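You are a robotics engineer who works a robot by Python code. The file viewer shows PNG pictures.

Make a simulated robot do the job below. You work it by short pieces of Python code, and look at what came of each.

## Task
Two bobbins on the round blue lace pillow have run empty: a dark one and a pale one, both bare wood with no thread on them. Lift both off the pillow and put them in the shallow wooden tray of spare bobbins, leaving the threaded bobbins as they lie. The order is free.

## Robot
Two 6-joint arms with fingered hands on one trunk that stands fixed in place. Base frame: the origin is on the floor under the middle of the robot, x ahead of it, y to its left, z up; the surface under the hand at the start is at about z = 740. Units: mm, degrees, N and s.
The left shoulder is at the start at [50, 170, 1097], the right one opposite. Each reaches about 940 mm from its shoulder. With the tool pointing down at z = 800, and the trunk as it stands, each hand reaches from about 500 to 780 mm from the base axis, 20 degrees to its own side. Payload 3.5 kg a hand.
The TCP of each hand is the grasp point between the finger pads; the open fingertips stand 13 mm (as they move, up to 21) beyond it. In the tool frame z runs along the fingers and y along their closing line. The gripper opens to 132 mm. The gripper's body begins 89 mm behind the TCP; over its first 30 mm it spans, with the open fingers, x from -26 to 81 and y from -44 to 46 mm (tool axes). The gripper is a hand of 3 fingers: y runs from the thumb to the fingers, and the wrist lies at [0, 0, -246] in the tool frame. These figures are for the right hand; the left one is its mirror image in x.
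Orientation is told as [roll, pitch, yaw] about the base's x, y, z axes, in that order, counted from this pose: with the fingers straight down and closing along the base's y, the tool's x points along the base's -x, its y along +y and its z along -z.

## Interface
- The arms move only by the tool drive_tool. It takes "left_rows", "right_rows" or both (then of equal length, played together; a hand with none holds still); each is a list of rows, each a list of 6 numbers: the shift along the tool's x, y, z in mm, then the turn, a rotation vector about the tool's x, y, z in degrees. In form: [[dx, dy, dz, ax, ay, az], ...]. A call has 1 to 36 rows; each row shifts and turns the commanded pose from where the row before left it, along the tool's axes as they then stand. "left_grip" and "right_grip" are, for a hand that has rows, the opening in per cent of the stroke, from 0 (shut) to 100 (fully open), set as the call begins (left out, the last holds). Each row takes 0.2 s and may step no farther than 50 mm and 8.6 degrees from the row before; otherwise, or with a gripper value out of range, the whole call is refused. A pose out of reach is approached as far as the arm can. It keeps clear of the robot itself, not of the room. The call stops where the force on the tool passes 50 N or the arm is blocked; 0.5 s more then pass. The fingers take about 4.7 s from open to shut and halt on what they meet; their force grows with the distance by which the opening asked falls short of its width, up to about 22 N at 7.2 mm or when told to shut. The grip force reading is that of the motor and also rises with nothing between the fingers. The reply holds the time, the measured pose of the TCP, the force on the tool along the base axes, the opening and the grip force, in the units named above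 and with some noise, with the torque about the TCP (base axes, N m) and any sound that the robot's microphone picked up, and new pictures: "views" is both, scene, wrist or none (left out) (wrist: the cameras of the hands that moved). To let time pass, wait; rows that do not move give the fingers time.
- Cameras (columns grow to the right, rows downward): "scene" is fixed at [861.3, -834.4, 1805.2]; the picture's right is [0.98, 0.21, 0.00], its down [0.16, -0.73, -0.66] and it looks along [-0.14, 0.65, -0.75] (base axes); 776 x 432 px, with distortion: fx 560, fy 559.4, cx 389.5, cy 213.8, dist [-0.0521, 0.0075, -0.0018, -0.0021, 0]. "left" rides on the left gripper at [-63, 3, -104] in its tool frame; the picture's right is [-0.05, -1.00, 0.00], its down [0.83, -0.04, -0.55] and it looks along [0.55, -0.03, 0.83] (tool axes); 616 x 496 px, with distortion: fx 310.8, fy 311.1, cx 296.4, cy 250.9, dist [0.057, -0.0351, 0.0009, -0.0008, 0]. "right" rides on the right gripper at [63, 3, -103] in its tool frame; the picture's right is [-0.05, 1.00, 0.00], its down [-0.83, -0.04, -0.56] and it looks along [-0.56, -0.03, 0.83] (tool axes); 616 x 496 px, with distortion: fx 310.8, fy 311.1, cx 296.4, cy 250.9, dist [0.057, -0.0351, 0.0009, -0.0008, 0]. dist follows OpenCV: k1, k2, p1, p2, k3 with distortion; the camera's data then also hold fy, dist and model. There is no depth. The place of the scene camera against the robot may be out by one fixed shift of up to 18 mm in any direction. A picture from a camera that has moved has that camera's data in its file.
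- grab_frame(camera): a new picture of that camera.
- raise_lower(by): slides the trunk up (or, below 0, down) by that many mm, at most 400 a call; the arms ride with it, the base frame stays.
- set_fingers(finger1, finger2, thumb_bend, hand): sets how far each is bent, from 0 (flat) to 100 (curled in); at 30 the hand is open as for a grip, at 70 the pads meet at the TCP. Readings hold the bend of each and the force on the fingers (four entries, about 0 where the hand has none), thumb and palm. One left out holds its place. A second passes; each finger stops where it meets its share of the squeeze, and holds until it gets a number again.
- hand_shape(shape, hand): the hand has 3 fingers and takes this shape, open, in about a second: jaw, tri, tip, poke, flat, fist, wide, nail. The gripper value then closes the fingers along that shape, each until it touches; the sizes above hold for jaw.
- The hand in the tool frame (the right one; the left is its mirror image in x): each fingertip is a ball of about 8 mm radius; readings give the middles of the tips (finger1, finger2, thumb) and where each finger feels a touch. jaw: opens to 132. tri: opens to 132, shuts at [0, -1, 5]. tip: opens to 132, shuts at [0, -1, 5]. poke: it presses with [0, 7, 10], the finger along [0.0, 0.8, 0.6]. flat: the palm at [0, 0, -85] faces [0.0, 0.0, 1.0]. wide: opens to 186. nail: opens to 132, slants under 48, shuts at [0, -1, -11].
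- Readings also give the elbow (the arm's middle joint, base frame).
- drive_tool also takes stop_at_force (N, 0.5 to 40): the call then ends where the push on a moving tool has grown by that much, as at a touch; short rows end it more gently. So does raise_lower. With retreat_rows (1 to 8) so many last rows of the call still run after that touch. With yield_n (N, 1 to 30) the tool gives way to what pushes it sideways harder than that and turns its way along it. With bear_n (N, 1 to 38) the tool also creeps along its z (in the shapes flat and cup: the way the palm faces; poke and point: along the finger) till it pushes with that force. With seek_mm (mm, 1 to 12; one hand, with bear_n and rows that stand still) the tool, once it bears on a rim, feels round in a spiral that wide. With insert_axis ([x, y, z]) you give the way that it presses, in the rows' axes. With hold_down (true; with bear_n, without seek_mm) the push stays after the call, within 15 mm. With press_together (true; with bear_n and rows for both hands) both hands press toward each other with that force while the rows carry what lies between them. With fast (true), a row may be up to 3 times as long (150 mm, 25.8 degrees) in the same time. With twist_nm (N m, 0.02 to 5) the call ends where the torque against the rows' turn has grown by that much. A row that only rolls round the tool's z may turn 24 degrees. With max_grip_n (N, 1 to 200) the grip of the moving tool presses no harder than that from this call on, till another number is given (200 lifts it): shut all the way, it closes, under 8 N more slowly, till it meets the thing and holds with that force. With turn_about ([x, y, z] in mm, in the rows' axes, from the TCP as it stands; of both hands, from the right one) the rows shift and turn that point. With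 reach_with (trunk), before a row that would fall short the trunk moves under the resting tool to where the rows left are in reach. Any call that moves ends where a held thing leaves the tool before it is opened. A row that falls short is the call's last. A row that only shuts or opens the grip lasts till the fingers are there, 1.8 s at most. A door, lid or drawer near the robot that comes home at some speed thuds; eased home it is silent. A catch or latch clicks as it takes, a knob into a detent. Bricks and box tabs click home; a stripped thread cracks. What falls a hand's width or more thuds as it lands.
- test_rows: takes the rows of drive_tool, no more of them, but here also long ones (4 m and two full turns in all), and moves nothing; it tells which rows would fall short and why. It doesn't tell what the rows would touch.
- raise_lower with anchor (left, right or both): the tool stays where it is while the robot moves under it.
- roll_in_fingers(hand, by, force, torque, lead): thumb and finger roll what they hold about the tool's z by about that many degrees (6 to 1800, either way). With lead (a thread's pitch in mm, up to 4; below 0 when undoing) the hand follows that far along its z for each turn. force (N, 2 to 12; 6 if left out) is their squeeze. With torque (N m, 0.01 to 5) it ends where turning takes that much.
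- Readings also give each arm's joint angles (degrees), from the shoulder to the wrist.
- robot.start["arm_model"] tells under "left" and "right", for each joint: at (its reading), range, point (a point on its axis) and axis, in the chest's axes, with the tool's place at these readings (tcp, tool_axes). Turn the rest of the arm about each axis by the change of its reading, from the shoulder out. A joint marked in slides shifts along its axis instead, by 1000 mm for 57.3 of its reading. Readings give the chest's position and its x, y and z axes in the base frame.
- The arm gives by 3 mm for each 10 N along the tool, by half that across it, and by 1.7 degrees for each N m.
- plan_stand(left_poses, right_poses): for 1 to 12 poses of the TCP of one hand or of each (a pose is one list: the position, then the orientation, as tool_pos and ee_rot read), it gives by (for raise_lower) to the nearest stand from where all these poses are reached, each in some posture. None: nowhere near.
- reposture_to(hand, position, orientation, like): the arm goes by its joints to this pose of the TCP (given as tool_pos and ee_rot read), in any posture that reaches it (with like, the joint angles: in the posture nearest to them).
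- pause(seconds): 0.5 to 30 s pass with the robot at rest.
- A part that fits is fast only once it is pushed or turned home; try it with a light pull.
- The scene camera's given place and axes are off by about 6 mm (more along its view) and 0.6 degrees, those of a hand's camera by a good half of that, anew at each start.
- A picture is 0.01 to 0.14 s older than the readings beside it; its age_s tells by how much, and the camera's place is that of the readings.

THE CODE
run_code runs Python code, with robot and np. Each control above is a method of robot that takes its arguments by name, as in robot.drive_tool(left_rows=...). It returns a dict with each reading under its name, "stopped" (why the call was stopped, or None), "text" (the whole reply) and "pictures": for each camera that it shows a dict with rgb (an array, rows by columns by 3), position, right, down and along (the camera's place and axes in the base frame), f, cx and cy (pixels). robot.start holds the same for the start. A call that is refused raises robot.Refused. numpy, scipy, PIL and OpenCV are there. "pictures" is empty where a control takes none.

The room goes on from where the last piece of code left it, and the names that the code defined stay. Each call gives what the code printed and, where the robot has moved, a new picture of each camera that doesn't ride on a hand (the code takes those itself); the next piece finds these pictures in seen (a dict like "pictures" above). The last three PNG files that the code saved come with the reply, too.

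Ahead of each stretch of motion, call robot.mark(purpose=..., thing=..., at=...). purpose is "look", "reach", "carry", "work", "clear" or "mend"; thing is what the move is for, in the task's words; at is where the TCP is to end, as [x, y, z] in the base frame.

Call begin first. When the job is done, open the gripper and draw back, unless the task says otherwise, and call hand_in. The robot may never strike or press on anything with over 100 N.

Request:
begin()

```text
The code runs in /workdir/runs/start0.
time_s: 0.0
left_tool_pos: [574.2, 346.4, 1035.2]
left_ee_rot: [0.1, 0.1, -0.1]
left_ft_force: [0.2, -1.3, 0.2]
left_moment: [0.02, 0.0, -0.05]
left_finger_gap: 131.9
left_gripper_force: 0.1
left_shape: jaw
left_bend: [30.0, 30.0, 30.0]
left_finger forces: [0.1, 0.0, 0.0, 0.0, 0.0, 0.0]
left_fingertips: [[-12.2, 74.2, 4.5], [12.6, 73.4, 5.3], [0.5, -74.7, 4.8]]
left_joint angles: [18.6, 108.6, 0.0, 9.3, 0.0, -108.6, 71.4]
left_elbow: [482.3, 314.4, 1252.9]
right_tool_pos: [588.1, -199.9, 1052.8]
right_ee_rot: [0.0, 0.1, 0.0]
right_ft_force: [0.1, -0.3, -1.5]
right_moment: [-0.03, 0.02, -0.01]
right_finger_gap: 131.9
right_gripper_force: 0.0
right_shape: jaw
right_bend: [30.0, 30.0, 30.0]
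right_finger forces: [0.0, 0.0, 0.1, 0.0, 0.0, 0.0]
right_fingertips: [[12.1, 74.3, 5.1], [-12.3, 74.0, 5.4], [-0.3, -74.8, 3.8]]
right_joint angles: [3.1, 110.7, 0.0, 8.9, 0.0, -110.7, -93.1]
right_elbow: [491.7, -194.2, 1265.5]
trunk travel left (down, up): [-582.0, 128.0]
chest position: [0.1, -1.6, 1096.5]
chest axes: [[1.0, -0.0002, -0.001], [0.0002, 1.0, -0.0002], [0.001, 0.0002, 1.0]]
at 0 s; pictures: scene
```

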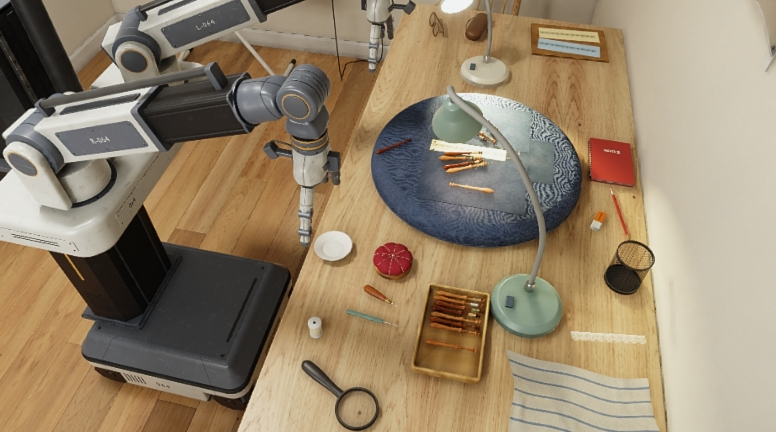

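```python
from PIL import Image
import cv2
print(robot.start.keys())
print(robot.start['arm_model'])
P={}
for c in ['scene','left','right']:
    r=robot.grab_frame(camera=c)
    p=r['pictures'][c]; P[c]=p
    print({k:v for k,v in p.items() if k!='rgb'})
    Image.fromarray(p['rgb']).save(c+'0.png')
im=Image.fromarray(P['scene']['rgb']).crop((350,70,610,270)).resize((1300,1000),Image.LANCZOS); im.save('zoom.png')
```

```text
dict_keys(['stopped', 'text', 'time_s', 'left_tool_pos', 'left_ee_rot', 'left_ft_force', 'left_moment', 'left_finger_gap', 'left_gripper_force', 'left_shape', 'left_bend', 'left_finger forces', 'left_fingertips', 'left_joint angles', 'left_elbow', 'right_tool_pos', 'right_ee_rot', 'right_ft_force', 'right_moment', 'right_finger_gap', 'right_gripper_force', 'right_shape', 'right_bend', 'right_finger forces', 'right_fingertips', 'right_joint angles', 'right_elbow', 'trunk travel left (down, up)', 'chest position', 'chest axes', 'pictures', 'arm_model'])
{'left': {'at': [18.56, 108.61, 0.0, 9.32, 0.0, -108.61, 71.42], 'range': [[-107.0, 107.0], [38.0, 138.0], [0.0, 0.0], [0.0, 16.0], [-164.0, 164.0], [-115.0, 115.0], [-172.0, 172.0]], 'point': [[49.0, 169.8, -129.2], [48.9, 169.8, 0.8], [318.3, 260.3, 96.9], [482.3, 315.4, 155.3], [482.3, 315.4, 155.3], [572.1, 345.5, 187.4], [572.2, 345.5, 122.4]], 'axis': [[-0.001, -0.0002, 1.0], [0.3184, -0.948, 0.0001], [0.0, 0.0, 0.0], [0.8981, 0.3016, 0.3201], [-0.8981, -0.3016, -0.3201], [0.3184, -0.948, 0.0001], [-0.001, -0.0002, 1.0]], 'slides': [False, False, False, True, False, False, False], 'tcp': [572.4, 345.6, -59.0], 'tool_axes': [[-1.0, 0.0002, -0.001], [0.0002, 1.0, 0.0002], [0.001, 0.0002, -1.0]]}, 'right': {'at': [3.12, 110.67, 0.0, 8.88, 0.0, -110.67, -93.11], 'range': [[-107.0, 107.0], [38.0, 138.0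], [0.0, 0.0], [0.0, 16.0], [-164.0, 164.0], [-115.0, 115.0], [-172.0, 172.0]], 'point': [[49.0, -170.2, -129.2], [48.9, -170.2, 0.8], [329.1, -185.5, 106.9], [492.5, -194.4, 168.8], [492.5, -194.4, 168.8], [585.8, -199.5, 204.2], [585.9, -199.5, 139.2]], 'axis': [[0.001, 0.0002, -1.0], [-0.0544, -0.9985, -0.0002], [0.0, 0.0, 0.0], [0.9339, -0.051, 0.3539], [0.9339, -0.051, 0.3539], [-0.0544, -0.9985, -0.0002], [0.001, 0.0001, -1.0]], 'slides': [False, False, False, True, False, False, False], 'tcp': [586.1, -199.5, -42.1], 'tool_axes': [[-1.0, 0.0002, -0.001], [0.0002, 1.0, 0.0001], [0.001, 0.0001, -1.0]]}}
{'position': array([ 861.3, -834.4, 1805.2]), 'right': array([0.977 , 0.2132, 0.    ]), 'down': array([ 0.1598, -0.7321, -0.6622]), 'along': array([-0.1412,  0.647 , -0.7493]), 'f': 560.0, 'cx': 389.5, 'cy': 213.8, 'fy': 559.4, 'dist': array([-0.0521,  0.0075, -0.0018, -0.0021,  0.    ]), 'model': 'radial', 'age_s': 0.119}
{'position': array([ 637. ,  348.2, 1137.6]), 'right': array([ 5.020e-02, -9.988e-01,  1.000e-04]), 'down': array([-0.8289, -0.0417,  0.5579]), 'along': array([-0.5572, -0.0281, -0.8299]), 'f': 310.8, 'cx': 296.4, 'cy': 250.9, 'fy': 311.1, 'dist': array([ 0.057 , -0.0351,  0.0009, -0.0008,  0.    ]), 'model': 'radial', 'age_s': 0.139}
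{'position': array([ 523.3, -196.6, 1154.8]), 'right': array([0.0526, 0.9986, 0.002 ]), 'down': array([ 0.831 , -0.0449,  0.5544]), 'along': array([ 0.5537, -0.0275, -0.8323]), 'f': 310.8, 'cx': 296.4, 'cy': 250.9, 'fy': 311.1, 'dist': array([ 0.057 , -0.0351,  0.0009, -0.0008,  0.    ]), 'model': 'radial', 'age_s': 0.123}
at 0 s; pictures: left0.png, right0.png, zoom.png
```

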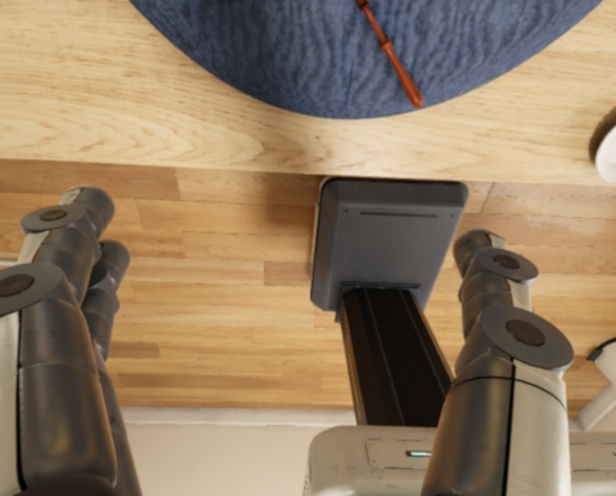

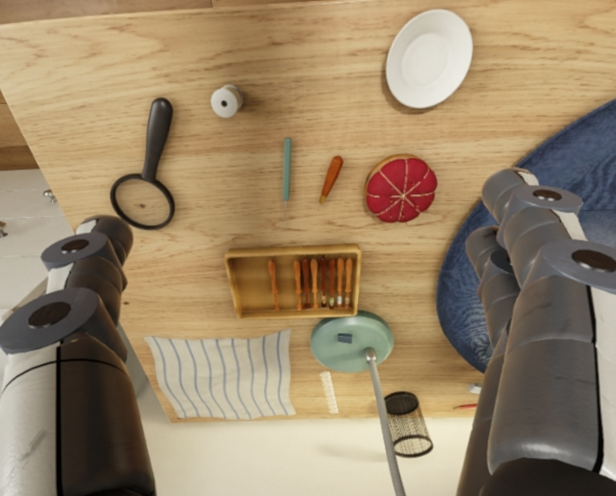

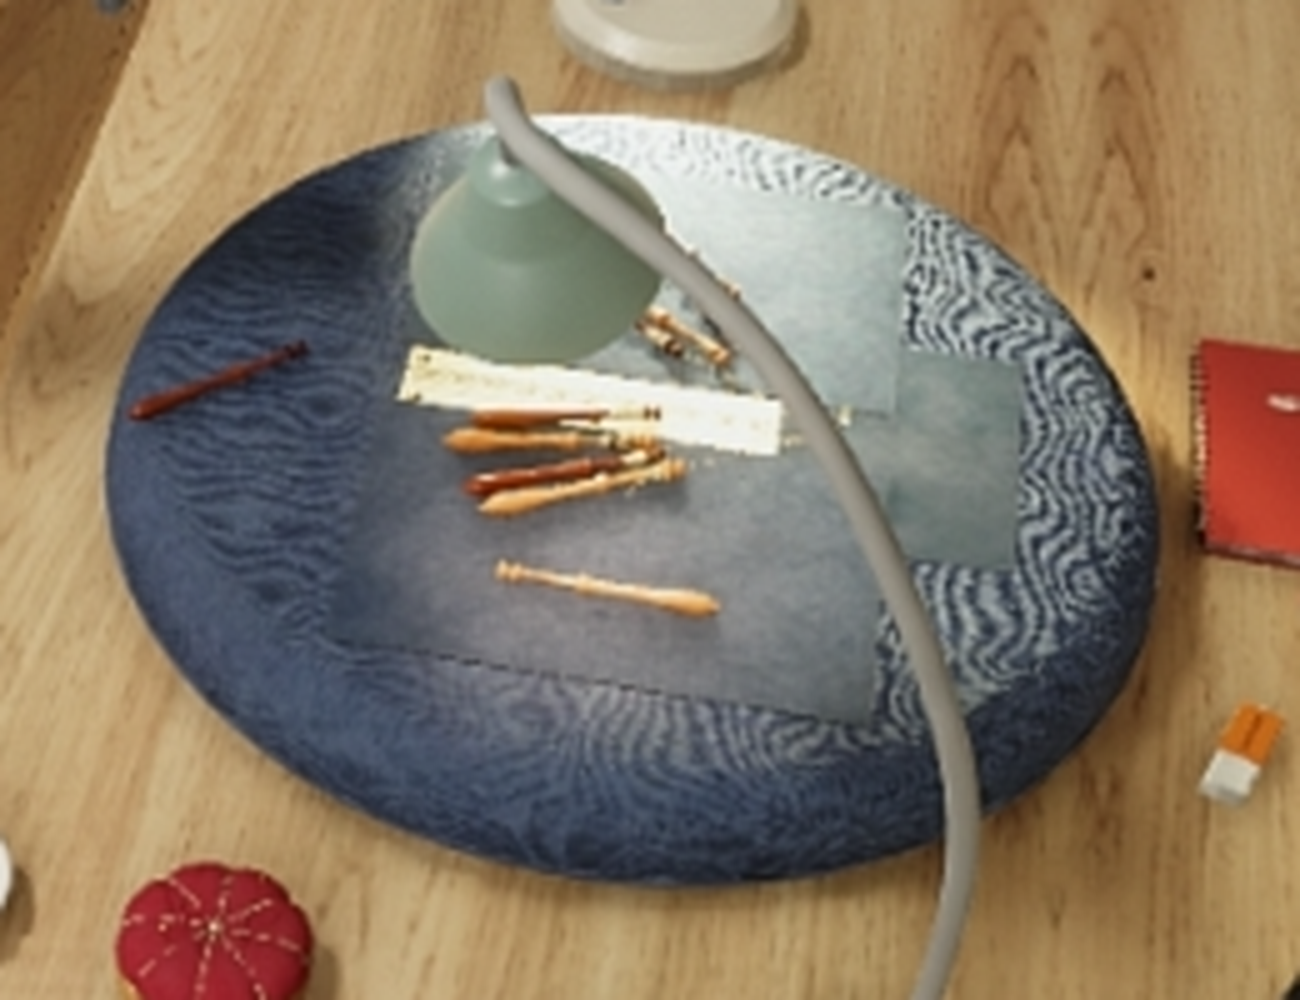

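```python
def ray(p,u,v):
    K=np.array([[p['f'],0,p['cx']],[0,p.get('fy',p['f']),p['cy']],[0,0,1]])
    x,y=cv2.undistortPoints(np.array([[[u,v]]],float),K,np.array(p['dist'],float))[0,0]
    d=np.array(p['along'])+x*np.array(p['right'])+y*np.array(p['down'])
    return np.array(p['position'],float),d/np.linalg.norm(d)
def onz(p,u,v,z):
    o,d=ray(p,u,v); return o+d*(z-o[2])/d[2]
def proj(p,X):
    X=np.atleast_2d(X)-np.array(p['position'])
    Q=np.stack([X@np.array(p['right']),X@np.array(p['down']),X@np.array(p['along'])],1)
    K=np.array([[p['f'],0,p['cx']],[0,p.get('fy',p['f']),p['cy']],[0,0,1]])
    return cv2.projectPoints(Q.astype(float),np.zeros(3),np.zeros(3),K,np.array(p['dist'],float))[0][:,0]
def tri(*obs):
    A=np.zeros((3,3));b=np.zeros(3);R=[]
    for p,u,v in obs:
        o,d=ray(p,u,v);M=np.eye(3)-np.outer(d,d);A+=M;b+=M@o;R.append((o,M))
    X=np.linalg.solve(A,b)
    return X.round(1),[round(float(np.linalg.norm(M@(X-o))),1) for o,M in R]
def avg(c,n=6):
    ps=[robot.grab_frame(camera=c)['pictures'][c] for _ in range(n)]
    p=dict(ps[-1]); p['rgb']=np.mean([q['rgb'] for q in ps],0).round().astype(np.uint8)
    for k in ['position','right','down','along']: p[k]=np.mean([q[k] for q in ps],0)
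    return p
from PIL import ImageDraw
def zoom(p,box,name,s=6,step=10,gain=1,marks=None):
    x0,y0,x1,y1=box
    a=(255*(p['rgb']/255.)**(1/gain)).astype(np.uint8)
    im=Image.fromarray(a).crop(box).resize(((x1-x0)*s,(y1-y0)*s),Image.BICUBIC)
    d=ImageDraw.Draw(im)
    for x in range((x0//step+1)*step,x1,step):
        X=(x-x0+.5)*s; d.line([X,0,X,8],fill='yellow'); d.text((X-8,10),str(x),fill='yellow')
        for y in range((y0//step+1)*step,y1,step):
            Y=(y-y0+.5)*s; d.ellipse([X-1,Y-1,X+1,Y+1],fill='lime')
    for y in range((y0//step+1)*step,y1,step):
        Y=(y-y0+.5)*s; d.line([0,Y,8,Y],fill='yellow'); d.text((10,Y-5),str(y),fill='yellow')
    if marks is not None:
        for u,v in marks:
            X=(u-x0+.5)*s;Y=(v-y0+.5)*s; d.ellipse([X-3,Y-3,X+3,Y+3],outline='magenta')
    im.save(name)
S0=avg('scene');L0=avg('left');R0=avg('right')
zoom(S0,(360,70,560,220),'a.png',6,gain=1.3)
zoom(R0,(200,220,460,496),'b.png',4,step=20)
zoom(S0,(390,220,590,400),'c.png',6)
```

```text
at 0 s; pictures: a.png, b.png, c.png
```

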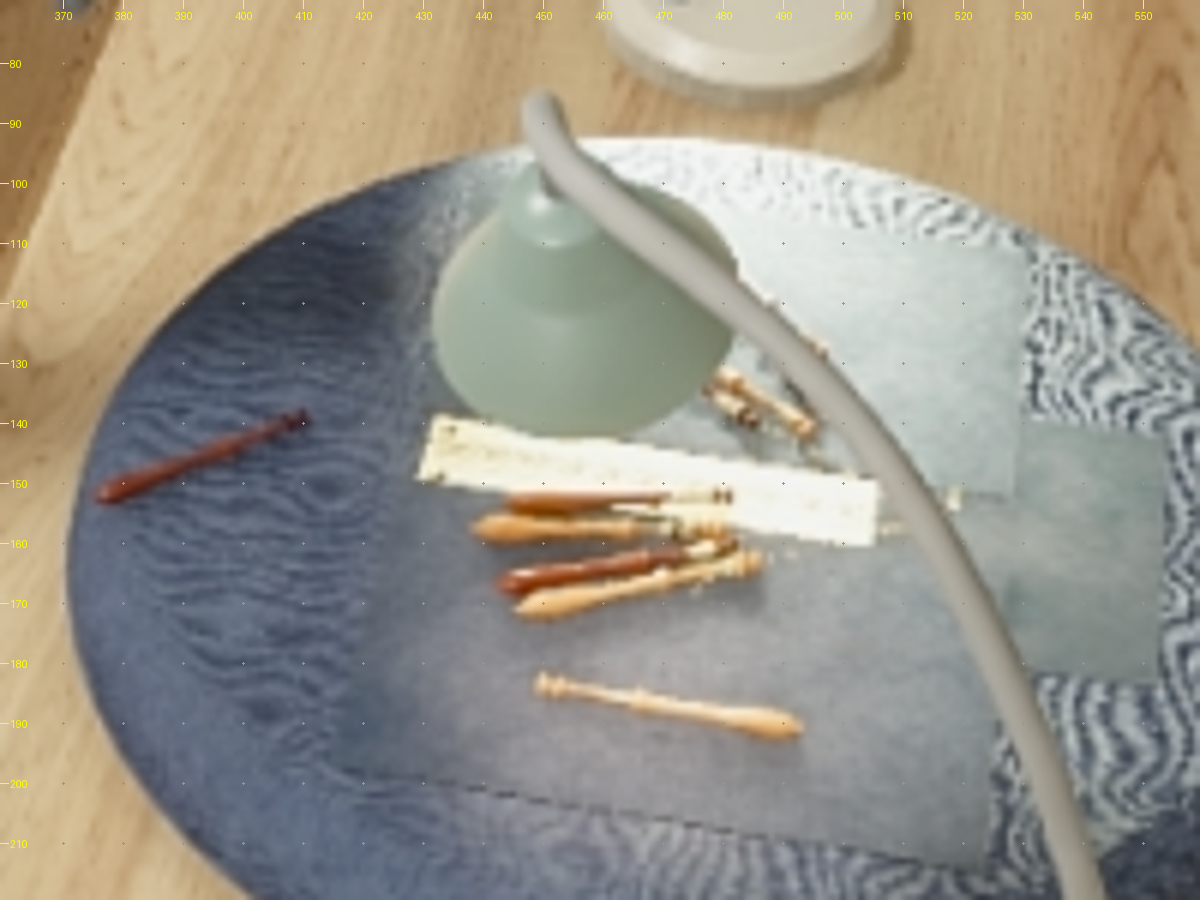

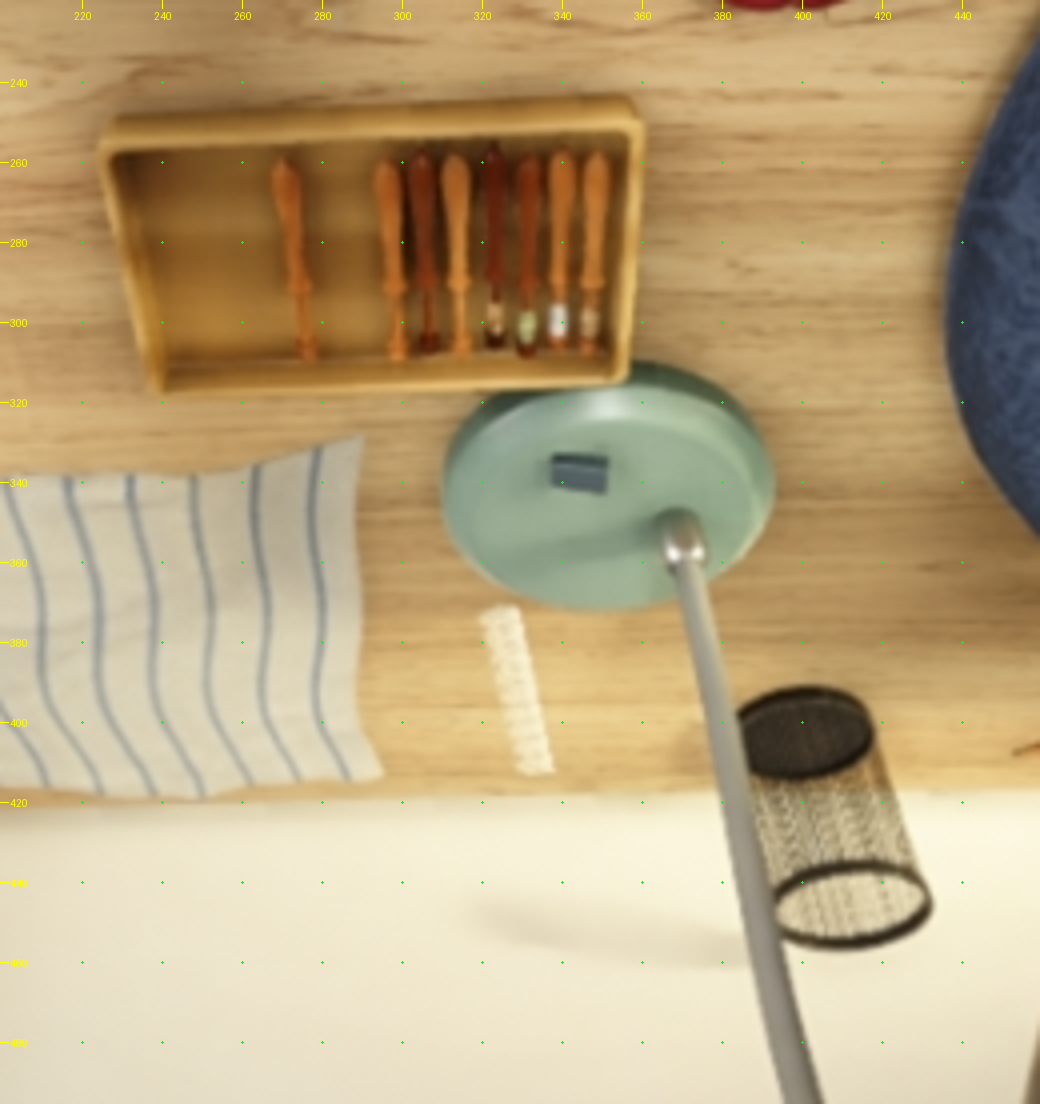

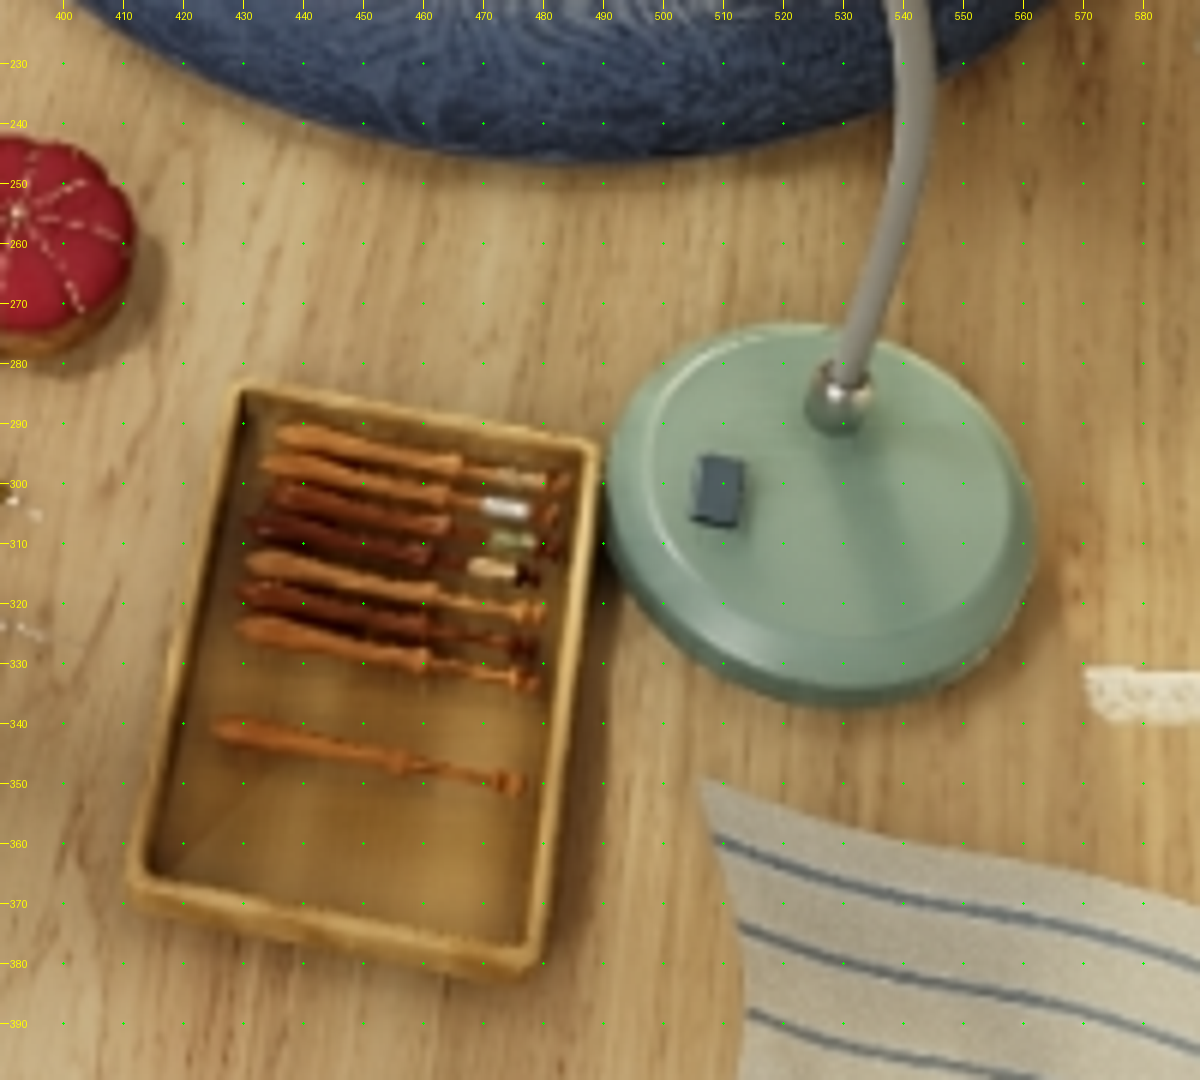

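```python
pts={'tray near-left':((429,284.3),(358.5,250)),'tray far-left':((488,294),(355,314.5)),'tray far-right':((478,378.5),(238.5,317.5)),'tray near-right':((412.3,366),(226,256)),
'switch':((509.5,301),(344.5,338)),'lone tail':((425,341),(270,258.5)),'lone head':((476.5,350.3),(276.8,310)),'pincushion':((392.3,255),(402,196)),'cloth':((506,349),(290,328.5)),'collar':((530.5,282),(370.5,358)),'spool':((315,321),(224,103))}
for k,(a,b) in pts.items(): print(k,tri((S0,*a),(R0,*b)))
print('dark tail',tri((S0,375.5,152.5),(L0,421,107)))
for z in (780,800,820): print(z,onz(S0,448.5,183.3,z),onz(S0,493.5,190.7,z),onz(S0,375.5,152.5,z),onz(S0,411,139,z))
for z in (1000,1050,1100,1150,1200,1250): print(z,onz(S0,457,121,z),onz(S0,450,100,z),onz(S0,449,86,z))
zoom(L0,(320,0,460,130),'a.png',8)
Image.fromarray(S0['rgb']).resize((1552,864),Image.BICUBIC).save('b.png')
```

```text
tray near-left (array([ 795.6, -113.3,  750.8]), [0.0, 0.0])
tray far-left (array([ 929.3, -113.6,  755.5]), [0.9, 0.9])
tray far-right (array([ 929.3, -320.4,  753.8]), [1.5, 1.5])
tray near-right (array([ 795.7, -319.9,  752.3]), [1.1, 1.1])
switch (array([ 976.1, -131.6,  768. ]), [0.1, 0.1])
lone tail (array([ 810.7, -253.1,  742.7]), [0.9, 0.9])
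lone head (array([ 920.7, -252.5,  745.9]), [0.5, 0.5])
pincushion (array([699.7, -64.8, 770.7]), [0.5, 0.5])
cloth (array([ 981.6, -231.9,  735.8]), [0.4, 0.4])
collar (array([1015.9,  -83.7,  783.1]), [1.2, 1.2])
spool (array([ 577.4, -276.5,  779.3]), [2.5, 2.5])
dark tail (array([590.6, 226.6, 810.7]), [1.6, 1.6])
780 [793.94773647 185.41025513 780.        ] [909.8258699  183.75794109 780.        ] [583.89946076 259.20881775 780.        ] [667.34178149 334.19950362 780.        ]
800 [795.2616706  165.51540036 800.        ] [908.87920837 163.89532031 800.        ] [589.31109828 237.87427195 800.        ] [671.12559379 311.40201038 800.        ]
820 [796.57560473 145.6205456  820.        ] [907.93254684 144.03269953 820.        ] [594.7227358  216.53972615 820.        ] [674.90940609 288.60451714 820.        ]
1000 [ 798.75542606  166.22725545 1000.        ] [ 772.3657504   239.53839048 1000.        ] [ 762.20103441  293.82387076 1000.        ]
1050 [ 802.63921728  104.09193159 1050.        ] [ 777.88824478  172.850711   1050.        ] [ 768.35472079  223.76525981 1050.        ]
1100 [ 806.52300851   41.95660773 1100.        ] [ 783.41073917  106.16303151 1100.        ] [ 774.50840718  153.70664886 1100.        ]
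1150 [ 810.40679974  -20.17871613 1150.        ] [ 788.93323356   39.47535202 1150.        ] [ 780.66209357   83.6480379  1150.        ]
1200 [ 814.29059097  -82.31403999 1200.        ] [ 794.45572794  -27.21232747 1200.        ] [ 786.81577996   13.58942695 1200.        ]
1250 [ 818.1743822  -144.44936385 1250.        ] [ 799.97822233  -93.90000696 1250.        ] [ 792.96946635  -56.469184   1250.        ]
at 0 s; pictures: a.png, b.png
```

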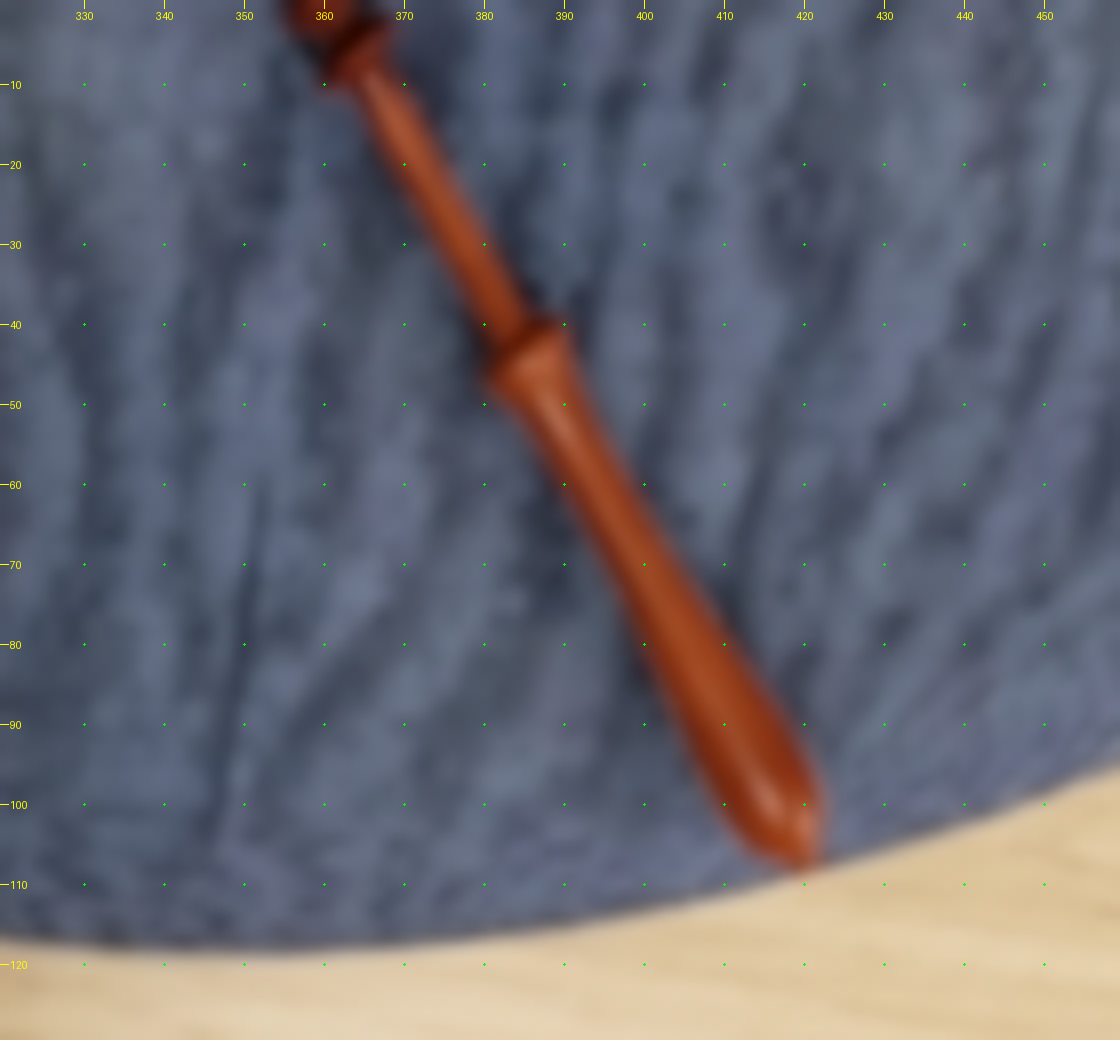

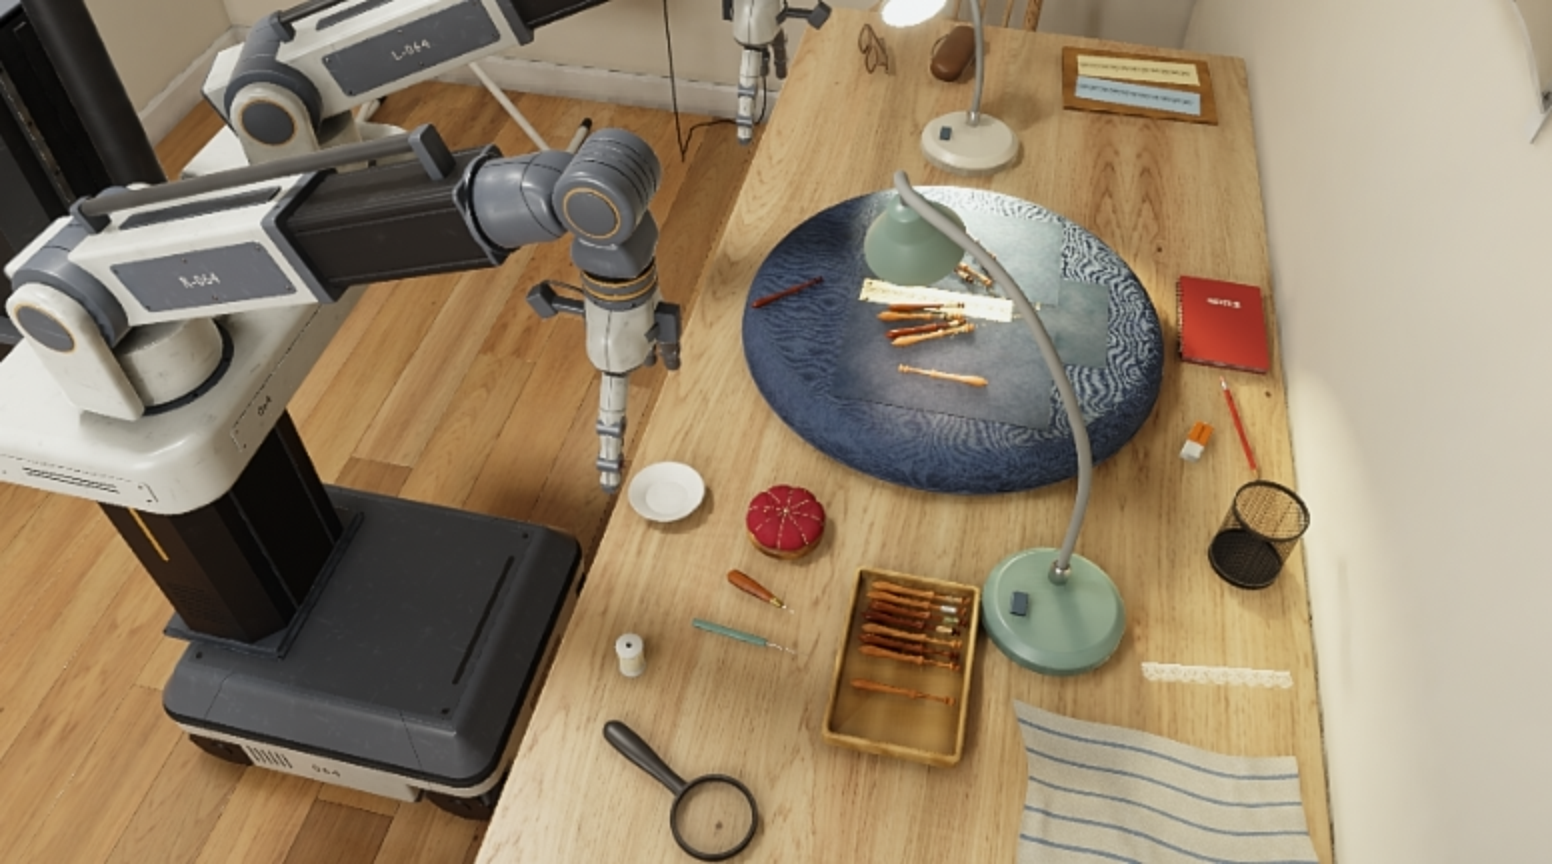

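```python
from scipy.interpolate import interp1d
from scipy.spatial.transform import Rotation as Rot
neckS=np.array([(531,281),(534.5,270),(537.5,260),(540.3,250),(541.8,240),(542,230),(540.5,220),(535,200),(526,180),(517,162),(509,149),(500,138),(490,128),(480,119),(470,111),(460,103),(453,96),(449.5,88)])
f=interp1d(np.arange(len(neckS)),neckS,axis=0,kind='cubic')
for uv in [(371,361),(376.5,380),(381.5,400),(386,420),(389.5,440),(393,460),(397,480),(400.5,494)]:
    best=min(((tri((S0,*f(t)),(R0,*uv)),t) for t in np.linspace(0,10,400)),key=lambda a:a[0][1][0])
    print(uv,best)
print('dark collar',tri((S0,398,143.7),(L0,385.5,44)),'head',tri((S0,407,140),(L0,363.5,6.5)))
print(proj(S0,[R0['position'],L0['position']]))
def Rm(rpy): return Rot.from_euler('xyz',rpy,degrees=True).as_matrix()@np.diag([-1,1,-1.])
st=robot.start
for h in ['left','right']:
    T=np.array(st[h+'_tool_pos'])+np.array(st[h+'_fingertips'])@Rm(st[h+'_ee_rot']).T
    print(h,proj(S0,T))
T=np.array(st['right_tool_pos'])+np.array(st['right_fingertips']+[[0,0,-246],[0,0,-181],[0,0,-89],[63,3,-103]])@Rm(st['right_ee_rot']).T
zoom(S0,(220,50,370,260),'a.png',5,marks=proj(S0,T),gain=1.3)
zoom(S0,(340,0,540,100),'b.png',6,gain=1.2)
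```

```text
(371, 361) ((array([1016.1,  -84.4,  788.9]), [0.6, 0.6]), np.float64(0.0))
(376.5, 380) ((array([1016.1,  -83.3,  826.7]), [0.1, 0.1]), np.float64(0.9273182957393483))
(381.5, 400) ((array([1015.4,  -83.3,  862.8]), [0.0, 0.0]), np.float64(1.9298245614035086))
(386, 420) ((array([1014.5,  -84.2,  895. ]), [0.1, 0.1]), np.float64(2.832080200501253))
(389.5, 440) ((array([1011.7,  -86.6,  924.9]), [0.1, 0.1]), np.float64(3.6842105263157894))
(393, 460) ((array([1007.4,  -89.4,  952.2]), [0.1, 0.1]), np.float64(4.43609022556391))
(397, 480) ((array([1001.8,  -91.4,  977.6]), [0.0, 0.0]), np.float64(5.313283208020049))
(400.5, 494) ((array([996.8, -92.3, 994.1]), [0.1, 0.1]), np.float64(5.864661654135338))
dark collar (array([639.8, 271.7, 811.6]), [3.2, 3.2]) head (array([662.1, 294.3, 809.3]), [1.1, 1.1])
[[274.82682397 160.55417574]
 [403.51944198  16.5266288 ]]
left [[389.03485108  38.53078846]
 [379.54983309  37.83372689]
 [370.49256819  70.72169161]]
right [[322.47396944 180.79421682]
 [334.77894009 182.97561301]
 [304.26449065 241.15669553]]
at 0 s; pictures: a.png, b.png
```

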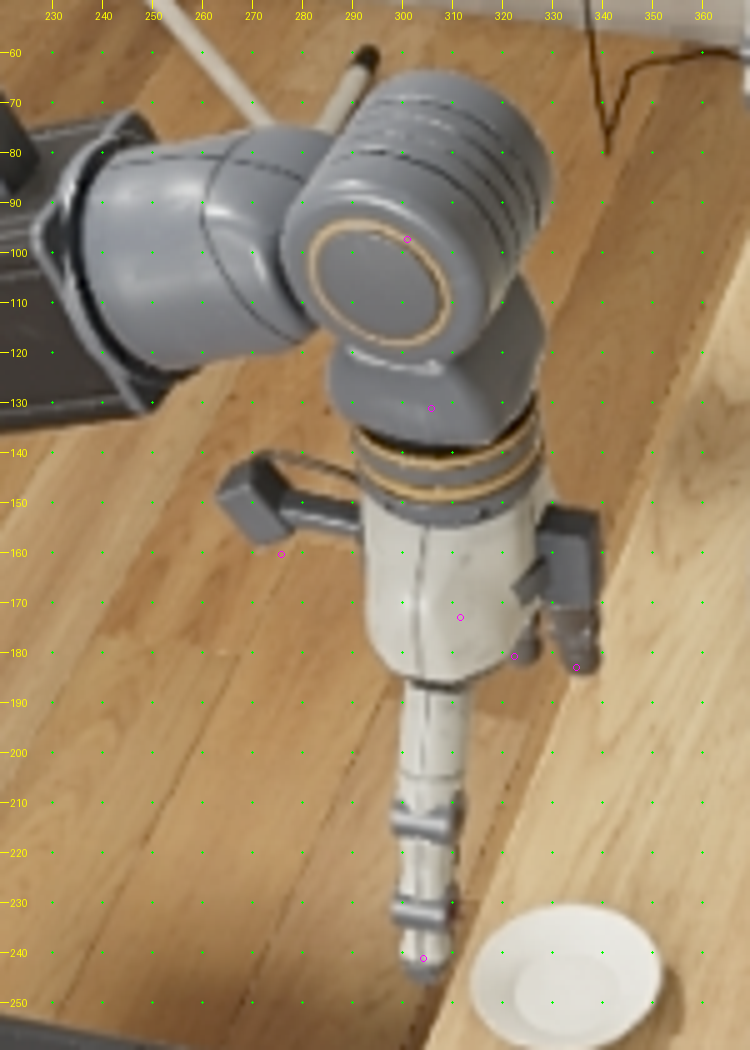

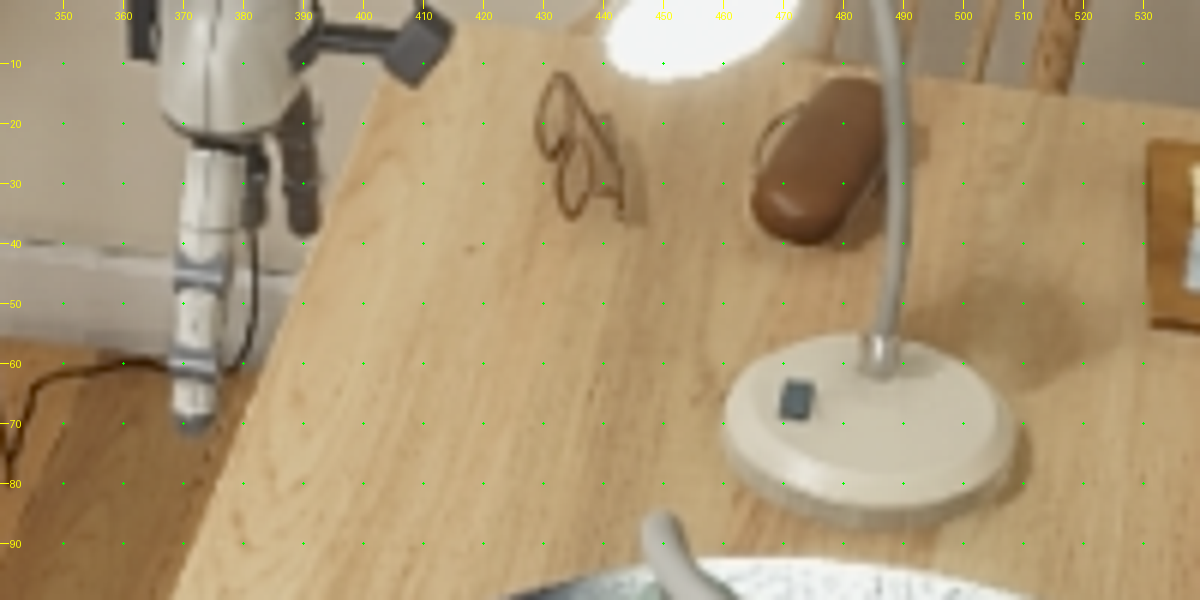

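```python
from scipy.spatial.transform import Slerp
from scipy.interpolate import CubicSpline, PchipInterpolator
from scipy.ndimage import map_coordinates
np.set_printoptions(precision=2,suppress=True)
last=robot.grab_frame(camera='scene')
print(last.keys())
last=robot.start
def pose(h,r=None):
    r=r or last
    return np.array(r[h+'_tool_pos'],float),Rm(r[h+'_ee_rot'])
def rpy(R): return Rot.from_matrix(R@np.diag([-1,1,-1.])).as_euler('xyz',degrees=True)
def ori(yaw,tilt,spin=0): return Rm([0,-tilt,yaw])@Rot.from_euler('z',spin,degrees=True).as_matrix()
def path(start,wps,n=None,v=30,w=5.5,ease=True):
    W=[start]+list(wps)
    Pp=np.array([np.array(a[0],float) for a in W]);Rr=Rot.from_matrix([a[1] for a in W])
    seg=[max(np.linalg.norm(Pp[i+1]-Pp[i])/v,np.degrees((Rr[i].inv()*Rr[i+1]).magnitude())/w,1e-3) for i in range(len(W)-1)]
    t=np.r_[0,np.cumsum(seg)]
    if n is None: n=int(min(36,max(1,np.ceil(t[-1]))))
    s=np.linspace(0,1,n+1)
    if ease and n>2: s=0.35*s+0.65*(3*s**2-2*s**3)
    s=np.clip(s*t[-1],0,t[-1])
    Q=PchipInterpolator(t,Pp)(s);Rs=Slerp(t,Rr)(s)
    return [list(map(float,np.r_[Rs[i].inv().apply(Q[i+1]-Q[i]),(Rs[i].inv()*Rs[i+1]).as_rotvec(degrees=True)])) for i in range(n)]
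def show(r,h='right'):
    global last
    last=r
    print('stopped:',r['stopped'],'t',r['time_s'],'chest',r.get('chest position'))
    for k in ['tool_pos','ee_rot','ft_force','finger_gap','gripper_force','bend','finger forces','fingertips','joint angles']: print('  ',k,r.get(h+'_'+k))
    for k in r:
        if k not in robot.start: print('  *',k,r[k])
# neck width
g=S0['rgb'].astype(float)
for t in [0.5,1,2,3,5,6,7,8,9,10,13,14,15.5]:
    c=f(t);d=f(t+.1)-f(t-.1);d/=np.linalg.norm(d);nrm=np.array([-d[1],d[0]])
    s=np.arange(-8,8,.1);pr=np.stack([map_coordinates(g[...,k],[c[1]+s*nrm[1],c[0]+s*nrm[0]],order=3) for k in range(3)],1)
    gr=np.linalg.norm(np.gradient(pr,axis=0),axis=1)
    a=s[(s<-1.5)][np.argmax(gr[s<-1.5])];b=s[s>1.5][np.argmax(gr[s>1.5])]
    print(t,c,round(b-a,1))
print('lamp2 base',onz(S0,484,69,755),[onz(S0,455,3,z) for z in (1000,1100,1200)])
print(robot.test_rows(right_rows=path(pose('right'),[([616,250,900],ori(43.4,6))],n=10),left_rows=path(pose('left'),[([470,490,1035],ori(0,0))],n=10))['text'])
for tl in (2,3,4,5,6): print(tl,robot.plan_stand(right_poses=[[616,250,805,0,-tl,43.4]])['text'])
```

```text
dict_keys(['stopped', 'text', 'taken', 'pictures'])
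0.5 [532.86 275.29] 9.9
1 [534.5 270. ] 6.3
2 [537.5 260. ] 4.4
3 [540.3 250. ] 5.0
5 [542. 230.] 6.9
6 [540.5 220. ] 6.8
7 [535. 200.] 10.6
8 [526. 180.] 6.9
9 [517. 162.] 6.2
10 [509. 149.] 7.1
13 [480. 119.] 7.1
14 [470. 111.] 11.0
15.5 [456.04  99.44] 7.9
lamp2 base [830.58 754.87 755.  ] [array([ 721.67,  700.92, 1000.  ]), array([ 739.01,  510.24, 1100.  ]), array([ 756.36,  319.57, 1200.  ])]
every row is in reach
left fingertips at the last pose, as now bent (base frame): [[481.0, 563.0, 1031.0], [457.0, 563.0, 1031.0], [469.0, 414.0, 1032.0]]
right fingertips at the last pose, as now bent (base frame): [[556.0, 296.0, 895.0], [574.0, 313.0, 897.0], [667.0, 196.0, 897.0]]
2 by: None
3 by: None
4 by: None
5 by: None
6 by: None
at 0 s; pictures: scene
```

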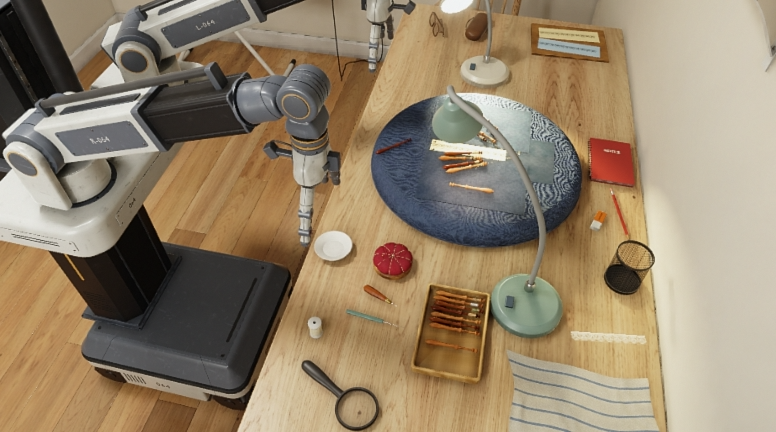

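```python
LP=([470,490,1035],ori(0,0))
def tst(wps,n=12):
    return robot.test_rows(right_rows=path(pose('right'),wps,n=n),left_rows=path(pose('left'),[LP],n=n))['text'].split('\nleft fingertips')[0]
for tl in (0,2,3,4,5,6,8): print('dark',tl,tst([([600,200,950],ori(43.4,tl)),([616,250,805],ori(43.4,tl))]))
for tl in (22,25,28,31): print('tray',tl,tst([([841,-285,750],ori(0,tl))]),robot.plan_stand(right_poses=[[841,-285,750,0,-tl,0]])['text'])
for tl in (45,50,53,56,60): print('pale',tl,tst([([862,154,815],ori(0,tl))]),robot.plan_stand(right_poses=[[862,154,815,0,-tl,0]])['text'])
```

```text
dark 0 right hand would fall short: row 12 (row 12: joint 3 at its end (1 is at the shoulder); short by 28.0 mm and 0.0 degrees; no clear posture reaches the last pose from here; it does with the tool turned by [10.0, -11.0, 0.0] degrees about the base axes; with reach_with the robot looks for a place from which the rows are in reach)
dark 2 every row is in reach
dark 3 every row is in reach
dark 4 every row is in reach
dark 5 every row is in reach
dark 6 every row is in reach
dark 8 every row is in reach
tray 22 right hand would fall short: row 11, 12 (row 11: joint 3 at its end (1 is at the shoulder); short by 17.0 mm and 1.0 degrees; no clear posture reaches the last pose from here; it does with the tool turned by [0.0, -30.0, 0.0] degrees about the base axes; with reach_with the robot looks for a place from which the rows are in reach) by: None
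tray 25 right hand would fall short: row 12 (row 12: joint 3 at its end (1 is at the shoulder); short by 16.0 mm and 1.0 degrees; the last pose is in reach with the trunk moved by -100.0 mm; with reach_with the robot looks for a place from which the rows are in reach) by: None
tray 28 every row is in reach by: None
tray 31 every row is in reach by: None
pale 45 right hand would fall short: row 11, 12 (row 11: joint 3 at its end (1 is at the shoulder); short by 19.0 mm and 1.0 degrees; no clear posture reaches the last pose from here; with reach_with the robot looks for a place from which the rows are in reach) by: None
pale 50 right hand would fall short: row 12 (row 12: joint 3 at its end (1 is at the shoulder); short by 23.0 mm and 2.0 degrees; no clear posture reaches the last pose from here; with reach_with the robot looks for a place from which the rows are in reach) by: None
pale 53 right hand would fall short: row 12 (row 12: joint 3 at its end (1 is at the shoulder); short by 15.0 mm and 1.0 degrees; the last pose is in reach with the trunk moved by -100.0 mm; with reach_with the robot looks for a place from which the rows are in reach) by: None
pale 56 right hand would fall short: row 12 (row 12: joint 3 at its end (1 is at the shoulder); short by 9.0 mm and 1.0 degrees; the last pose is in reach with the trunk moved by -50.0 mm; with reach_with the robot looks for a place from which the rows are in reach) by: None
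pale 60 every row is in reach by: None
at 0 s; pictures: scene
```

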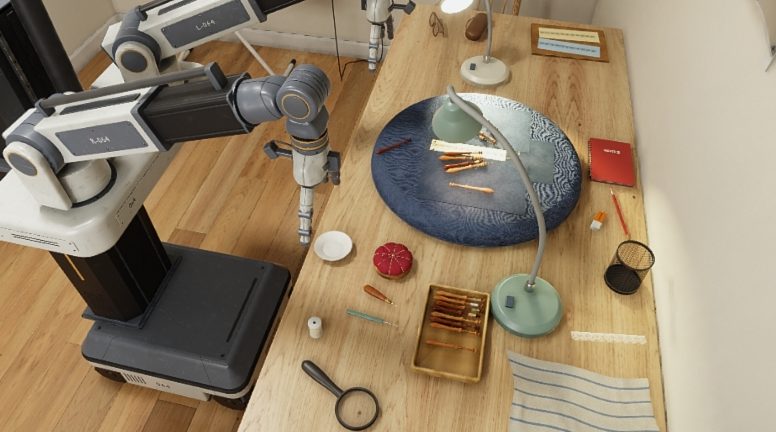

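```python
robot.mark(purpose='reach',thing='dark empty bobbin',at=[616,250,806])
show(robot.raise_lower(by=-100))
show(robot.hand_shape(shape='nail',hand='right'))
n=10
r=robot.drive_tool(right_rows=path(pose('right'),[([612,70,915],ori(24,6))],n=n),left_rows=path(pose('left'),[([490,490,945],ori(0,0))],n=n),right_grip=22)
show(r)
R1=avg('right');S1=avg('scene')
zoom(R1,(0,0,616,496),'a.png',2,step=50)
```

```text
stopped: None t 1.8 chest [1.4, 1.0, 998.0]
   tool_pos [586.9, -198.8, 953.6]
   ee_rot [0.0, 0.1, 0.0]
   ft_force [0.1, -0.8, -1.0]
   finger_gap 131.9
   gripper_force 0.1
   bend [30.0, 30.0, 30.0]
   finger forces [0.1, 0.0, 0.0, 0.1, 0.1, 0.1]
   fingertips [[12.1, 74.3, 5.1], [-12.3, 74.0, 5.4], [-0.3, -74.8, 3.8]]
   joint angles [3.1, 110.5, 0.0, 8.9, 0.0, -110.6, -93.1]
stopped: None t 2.7 chest [1.4, 1.0, 998.0]
   tool_pos [586.9, -198.8, 953.3]
   ee_rot [0.0, 0.1, 0.0]
   ft_force [-0.4, -0.7, 0.6]
   finger_gap 131.9
   gripper_force 0.0
   bend [30.0, 30.0, 30.0]
   finger forces [0.0, 0.0, 0.1, 0.0, 0.0, 0.0]
   fingertips [[12.1, 74.3, 5.1], [-12.3, 74.0, 5.4], [-0.3, -74.8, 3.8]]
   joint angles [3.1, 110.5, 0.0, 8.9, 0.0, -110.6, -93.1]
stopped: None t 5.8 chest [1.3, 1.5, 998.0]
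   tool_pos [612.3, 70.3, 915.5]
   ee_rot [-0.3, -6.0, 23.7]
   ft_force [-0.3, 0.7, 0.7]
   finger_gap 29.9
   gripper_force 0.1
   bend [66.0, 66.0, 51.0]
   finger forces [0.1, 0.0, 0.0, 0.1, 0.1, 0.1]
   fingertips [[12.1, 23.4, -10.0], [-11.4, 22.9, -9.6], [0.1, -23.7, -11.9]]
   joint angles [-23.1, 105.6, 0.0, 10.7, -0.2, -99.6, -90.7]
  * left joints allow a turn about the tool's z of [220.0, -110.0]
  * right joints allow a turn about the tool's z of [260.0, -80.0]
at 6 s; pictures: scene, a.png
```

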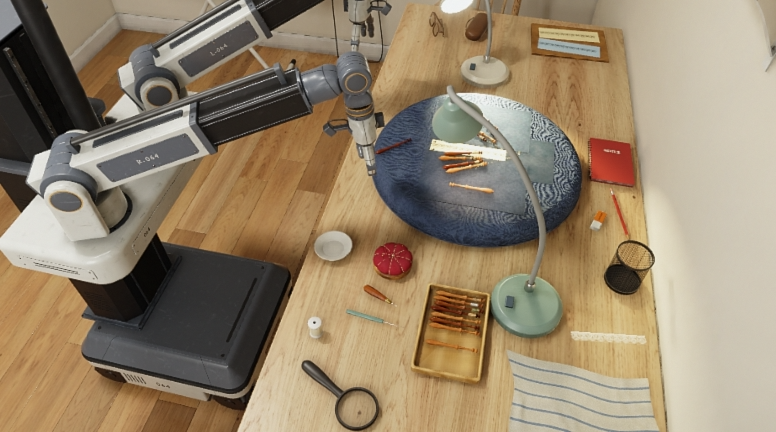

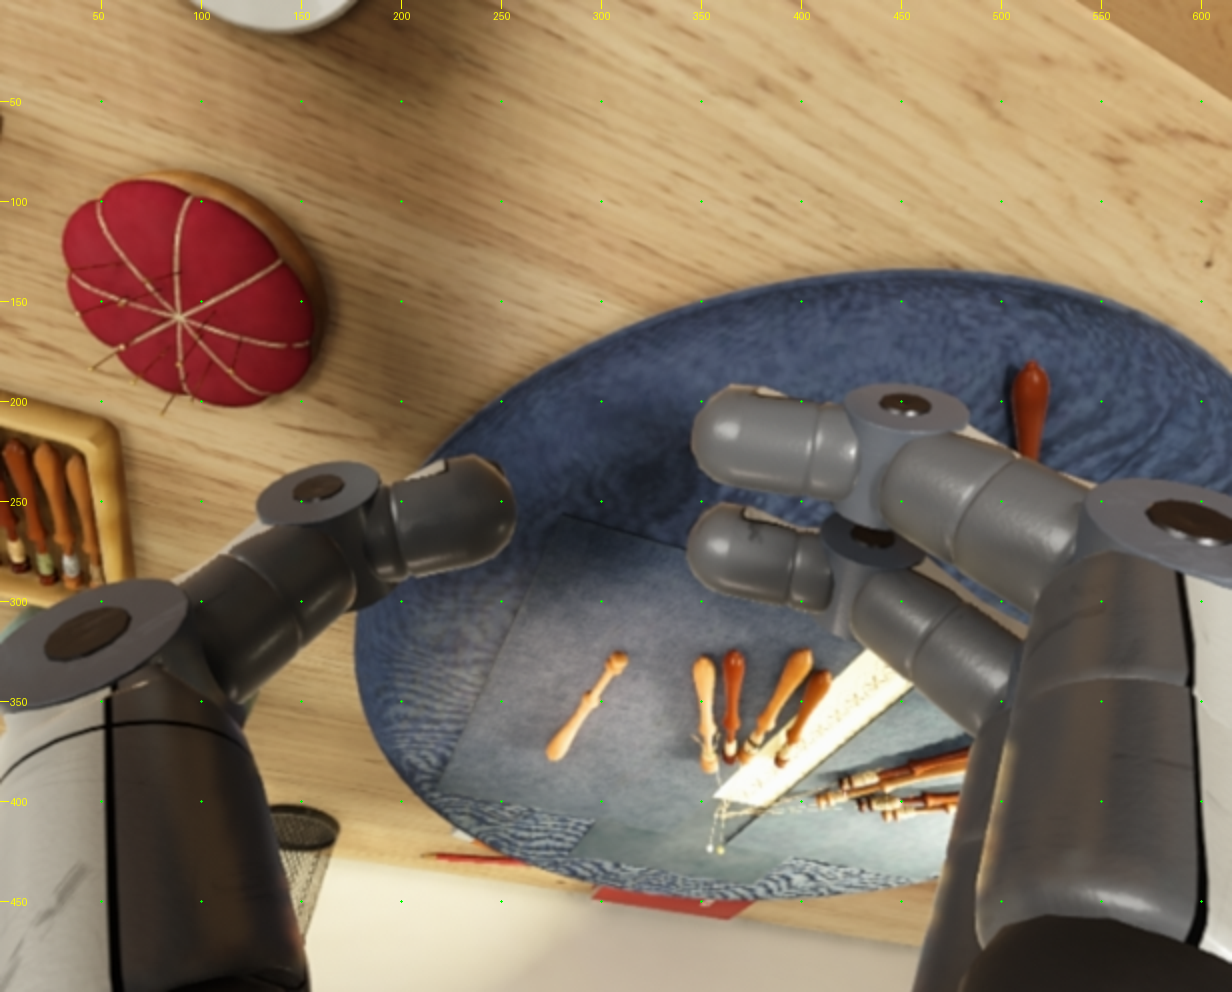

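```python
zoom(R1,(260,310,440,440),'a.png',7)
print('dark tail',tri((R1,516,179.5),(L0,420.5,108)),tri((R1,516,179.5),(S0,375.5,152.5)))
print('pale head',tri((R1,311,326),(S0,448.5,183.3)),'tail',tri((R1,274.5,379.5),(S0,493.5,190.7)))
print('cloth corner',tri((R1,281.5,256.5),(S0,414,197)),'cushion',tri((R1,89,158),(R0,402,196)),tri((R1,89,158),(S0,392.3,255)))
p,R=pose('right')
zoom(R1,(110,170,500,330),'b.png',3,step=20,gain=1.5,marks=proj(R1,p+np.array(last['right_fingertips'])@R.T))
```

```text
dark tail (array([586.1, 225.3, 806.2]), [1.4, 1.4]) (array([588. , 238.4, 795.9]), [2.7, 2.7])
pale head (array([795.3, 157.2, 806.1]), [1.7, 1.7]) tail (array([908.2, 153.2, 809.4]), [1.0, 1.0])
cloth corner (array([718.4,  96.9, 801.1]), [2.1, 2.1]) cushion (array([693.7, -68.9, 779.8]), [1.3, 1.3]) (array([698.2, -69.9, 775.1]), [3.1, 3.1])
at 6 s; pictures: a.png, b.png
```

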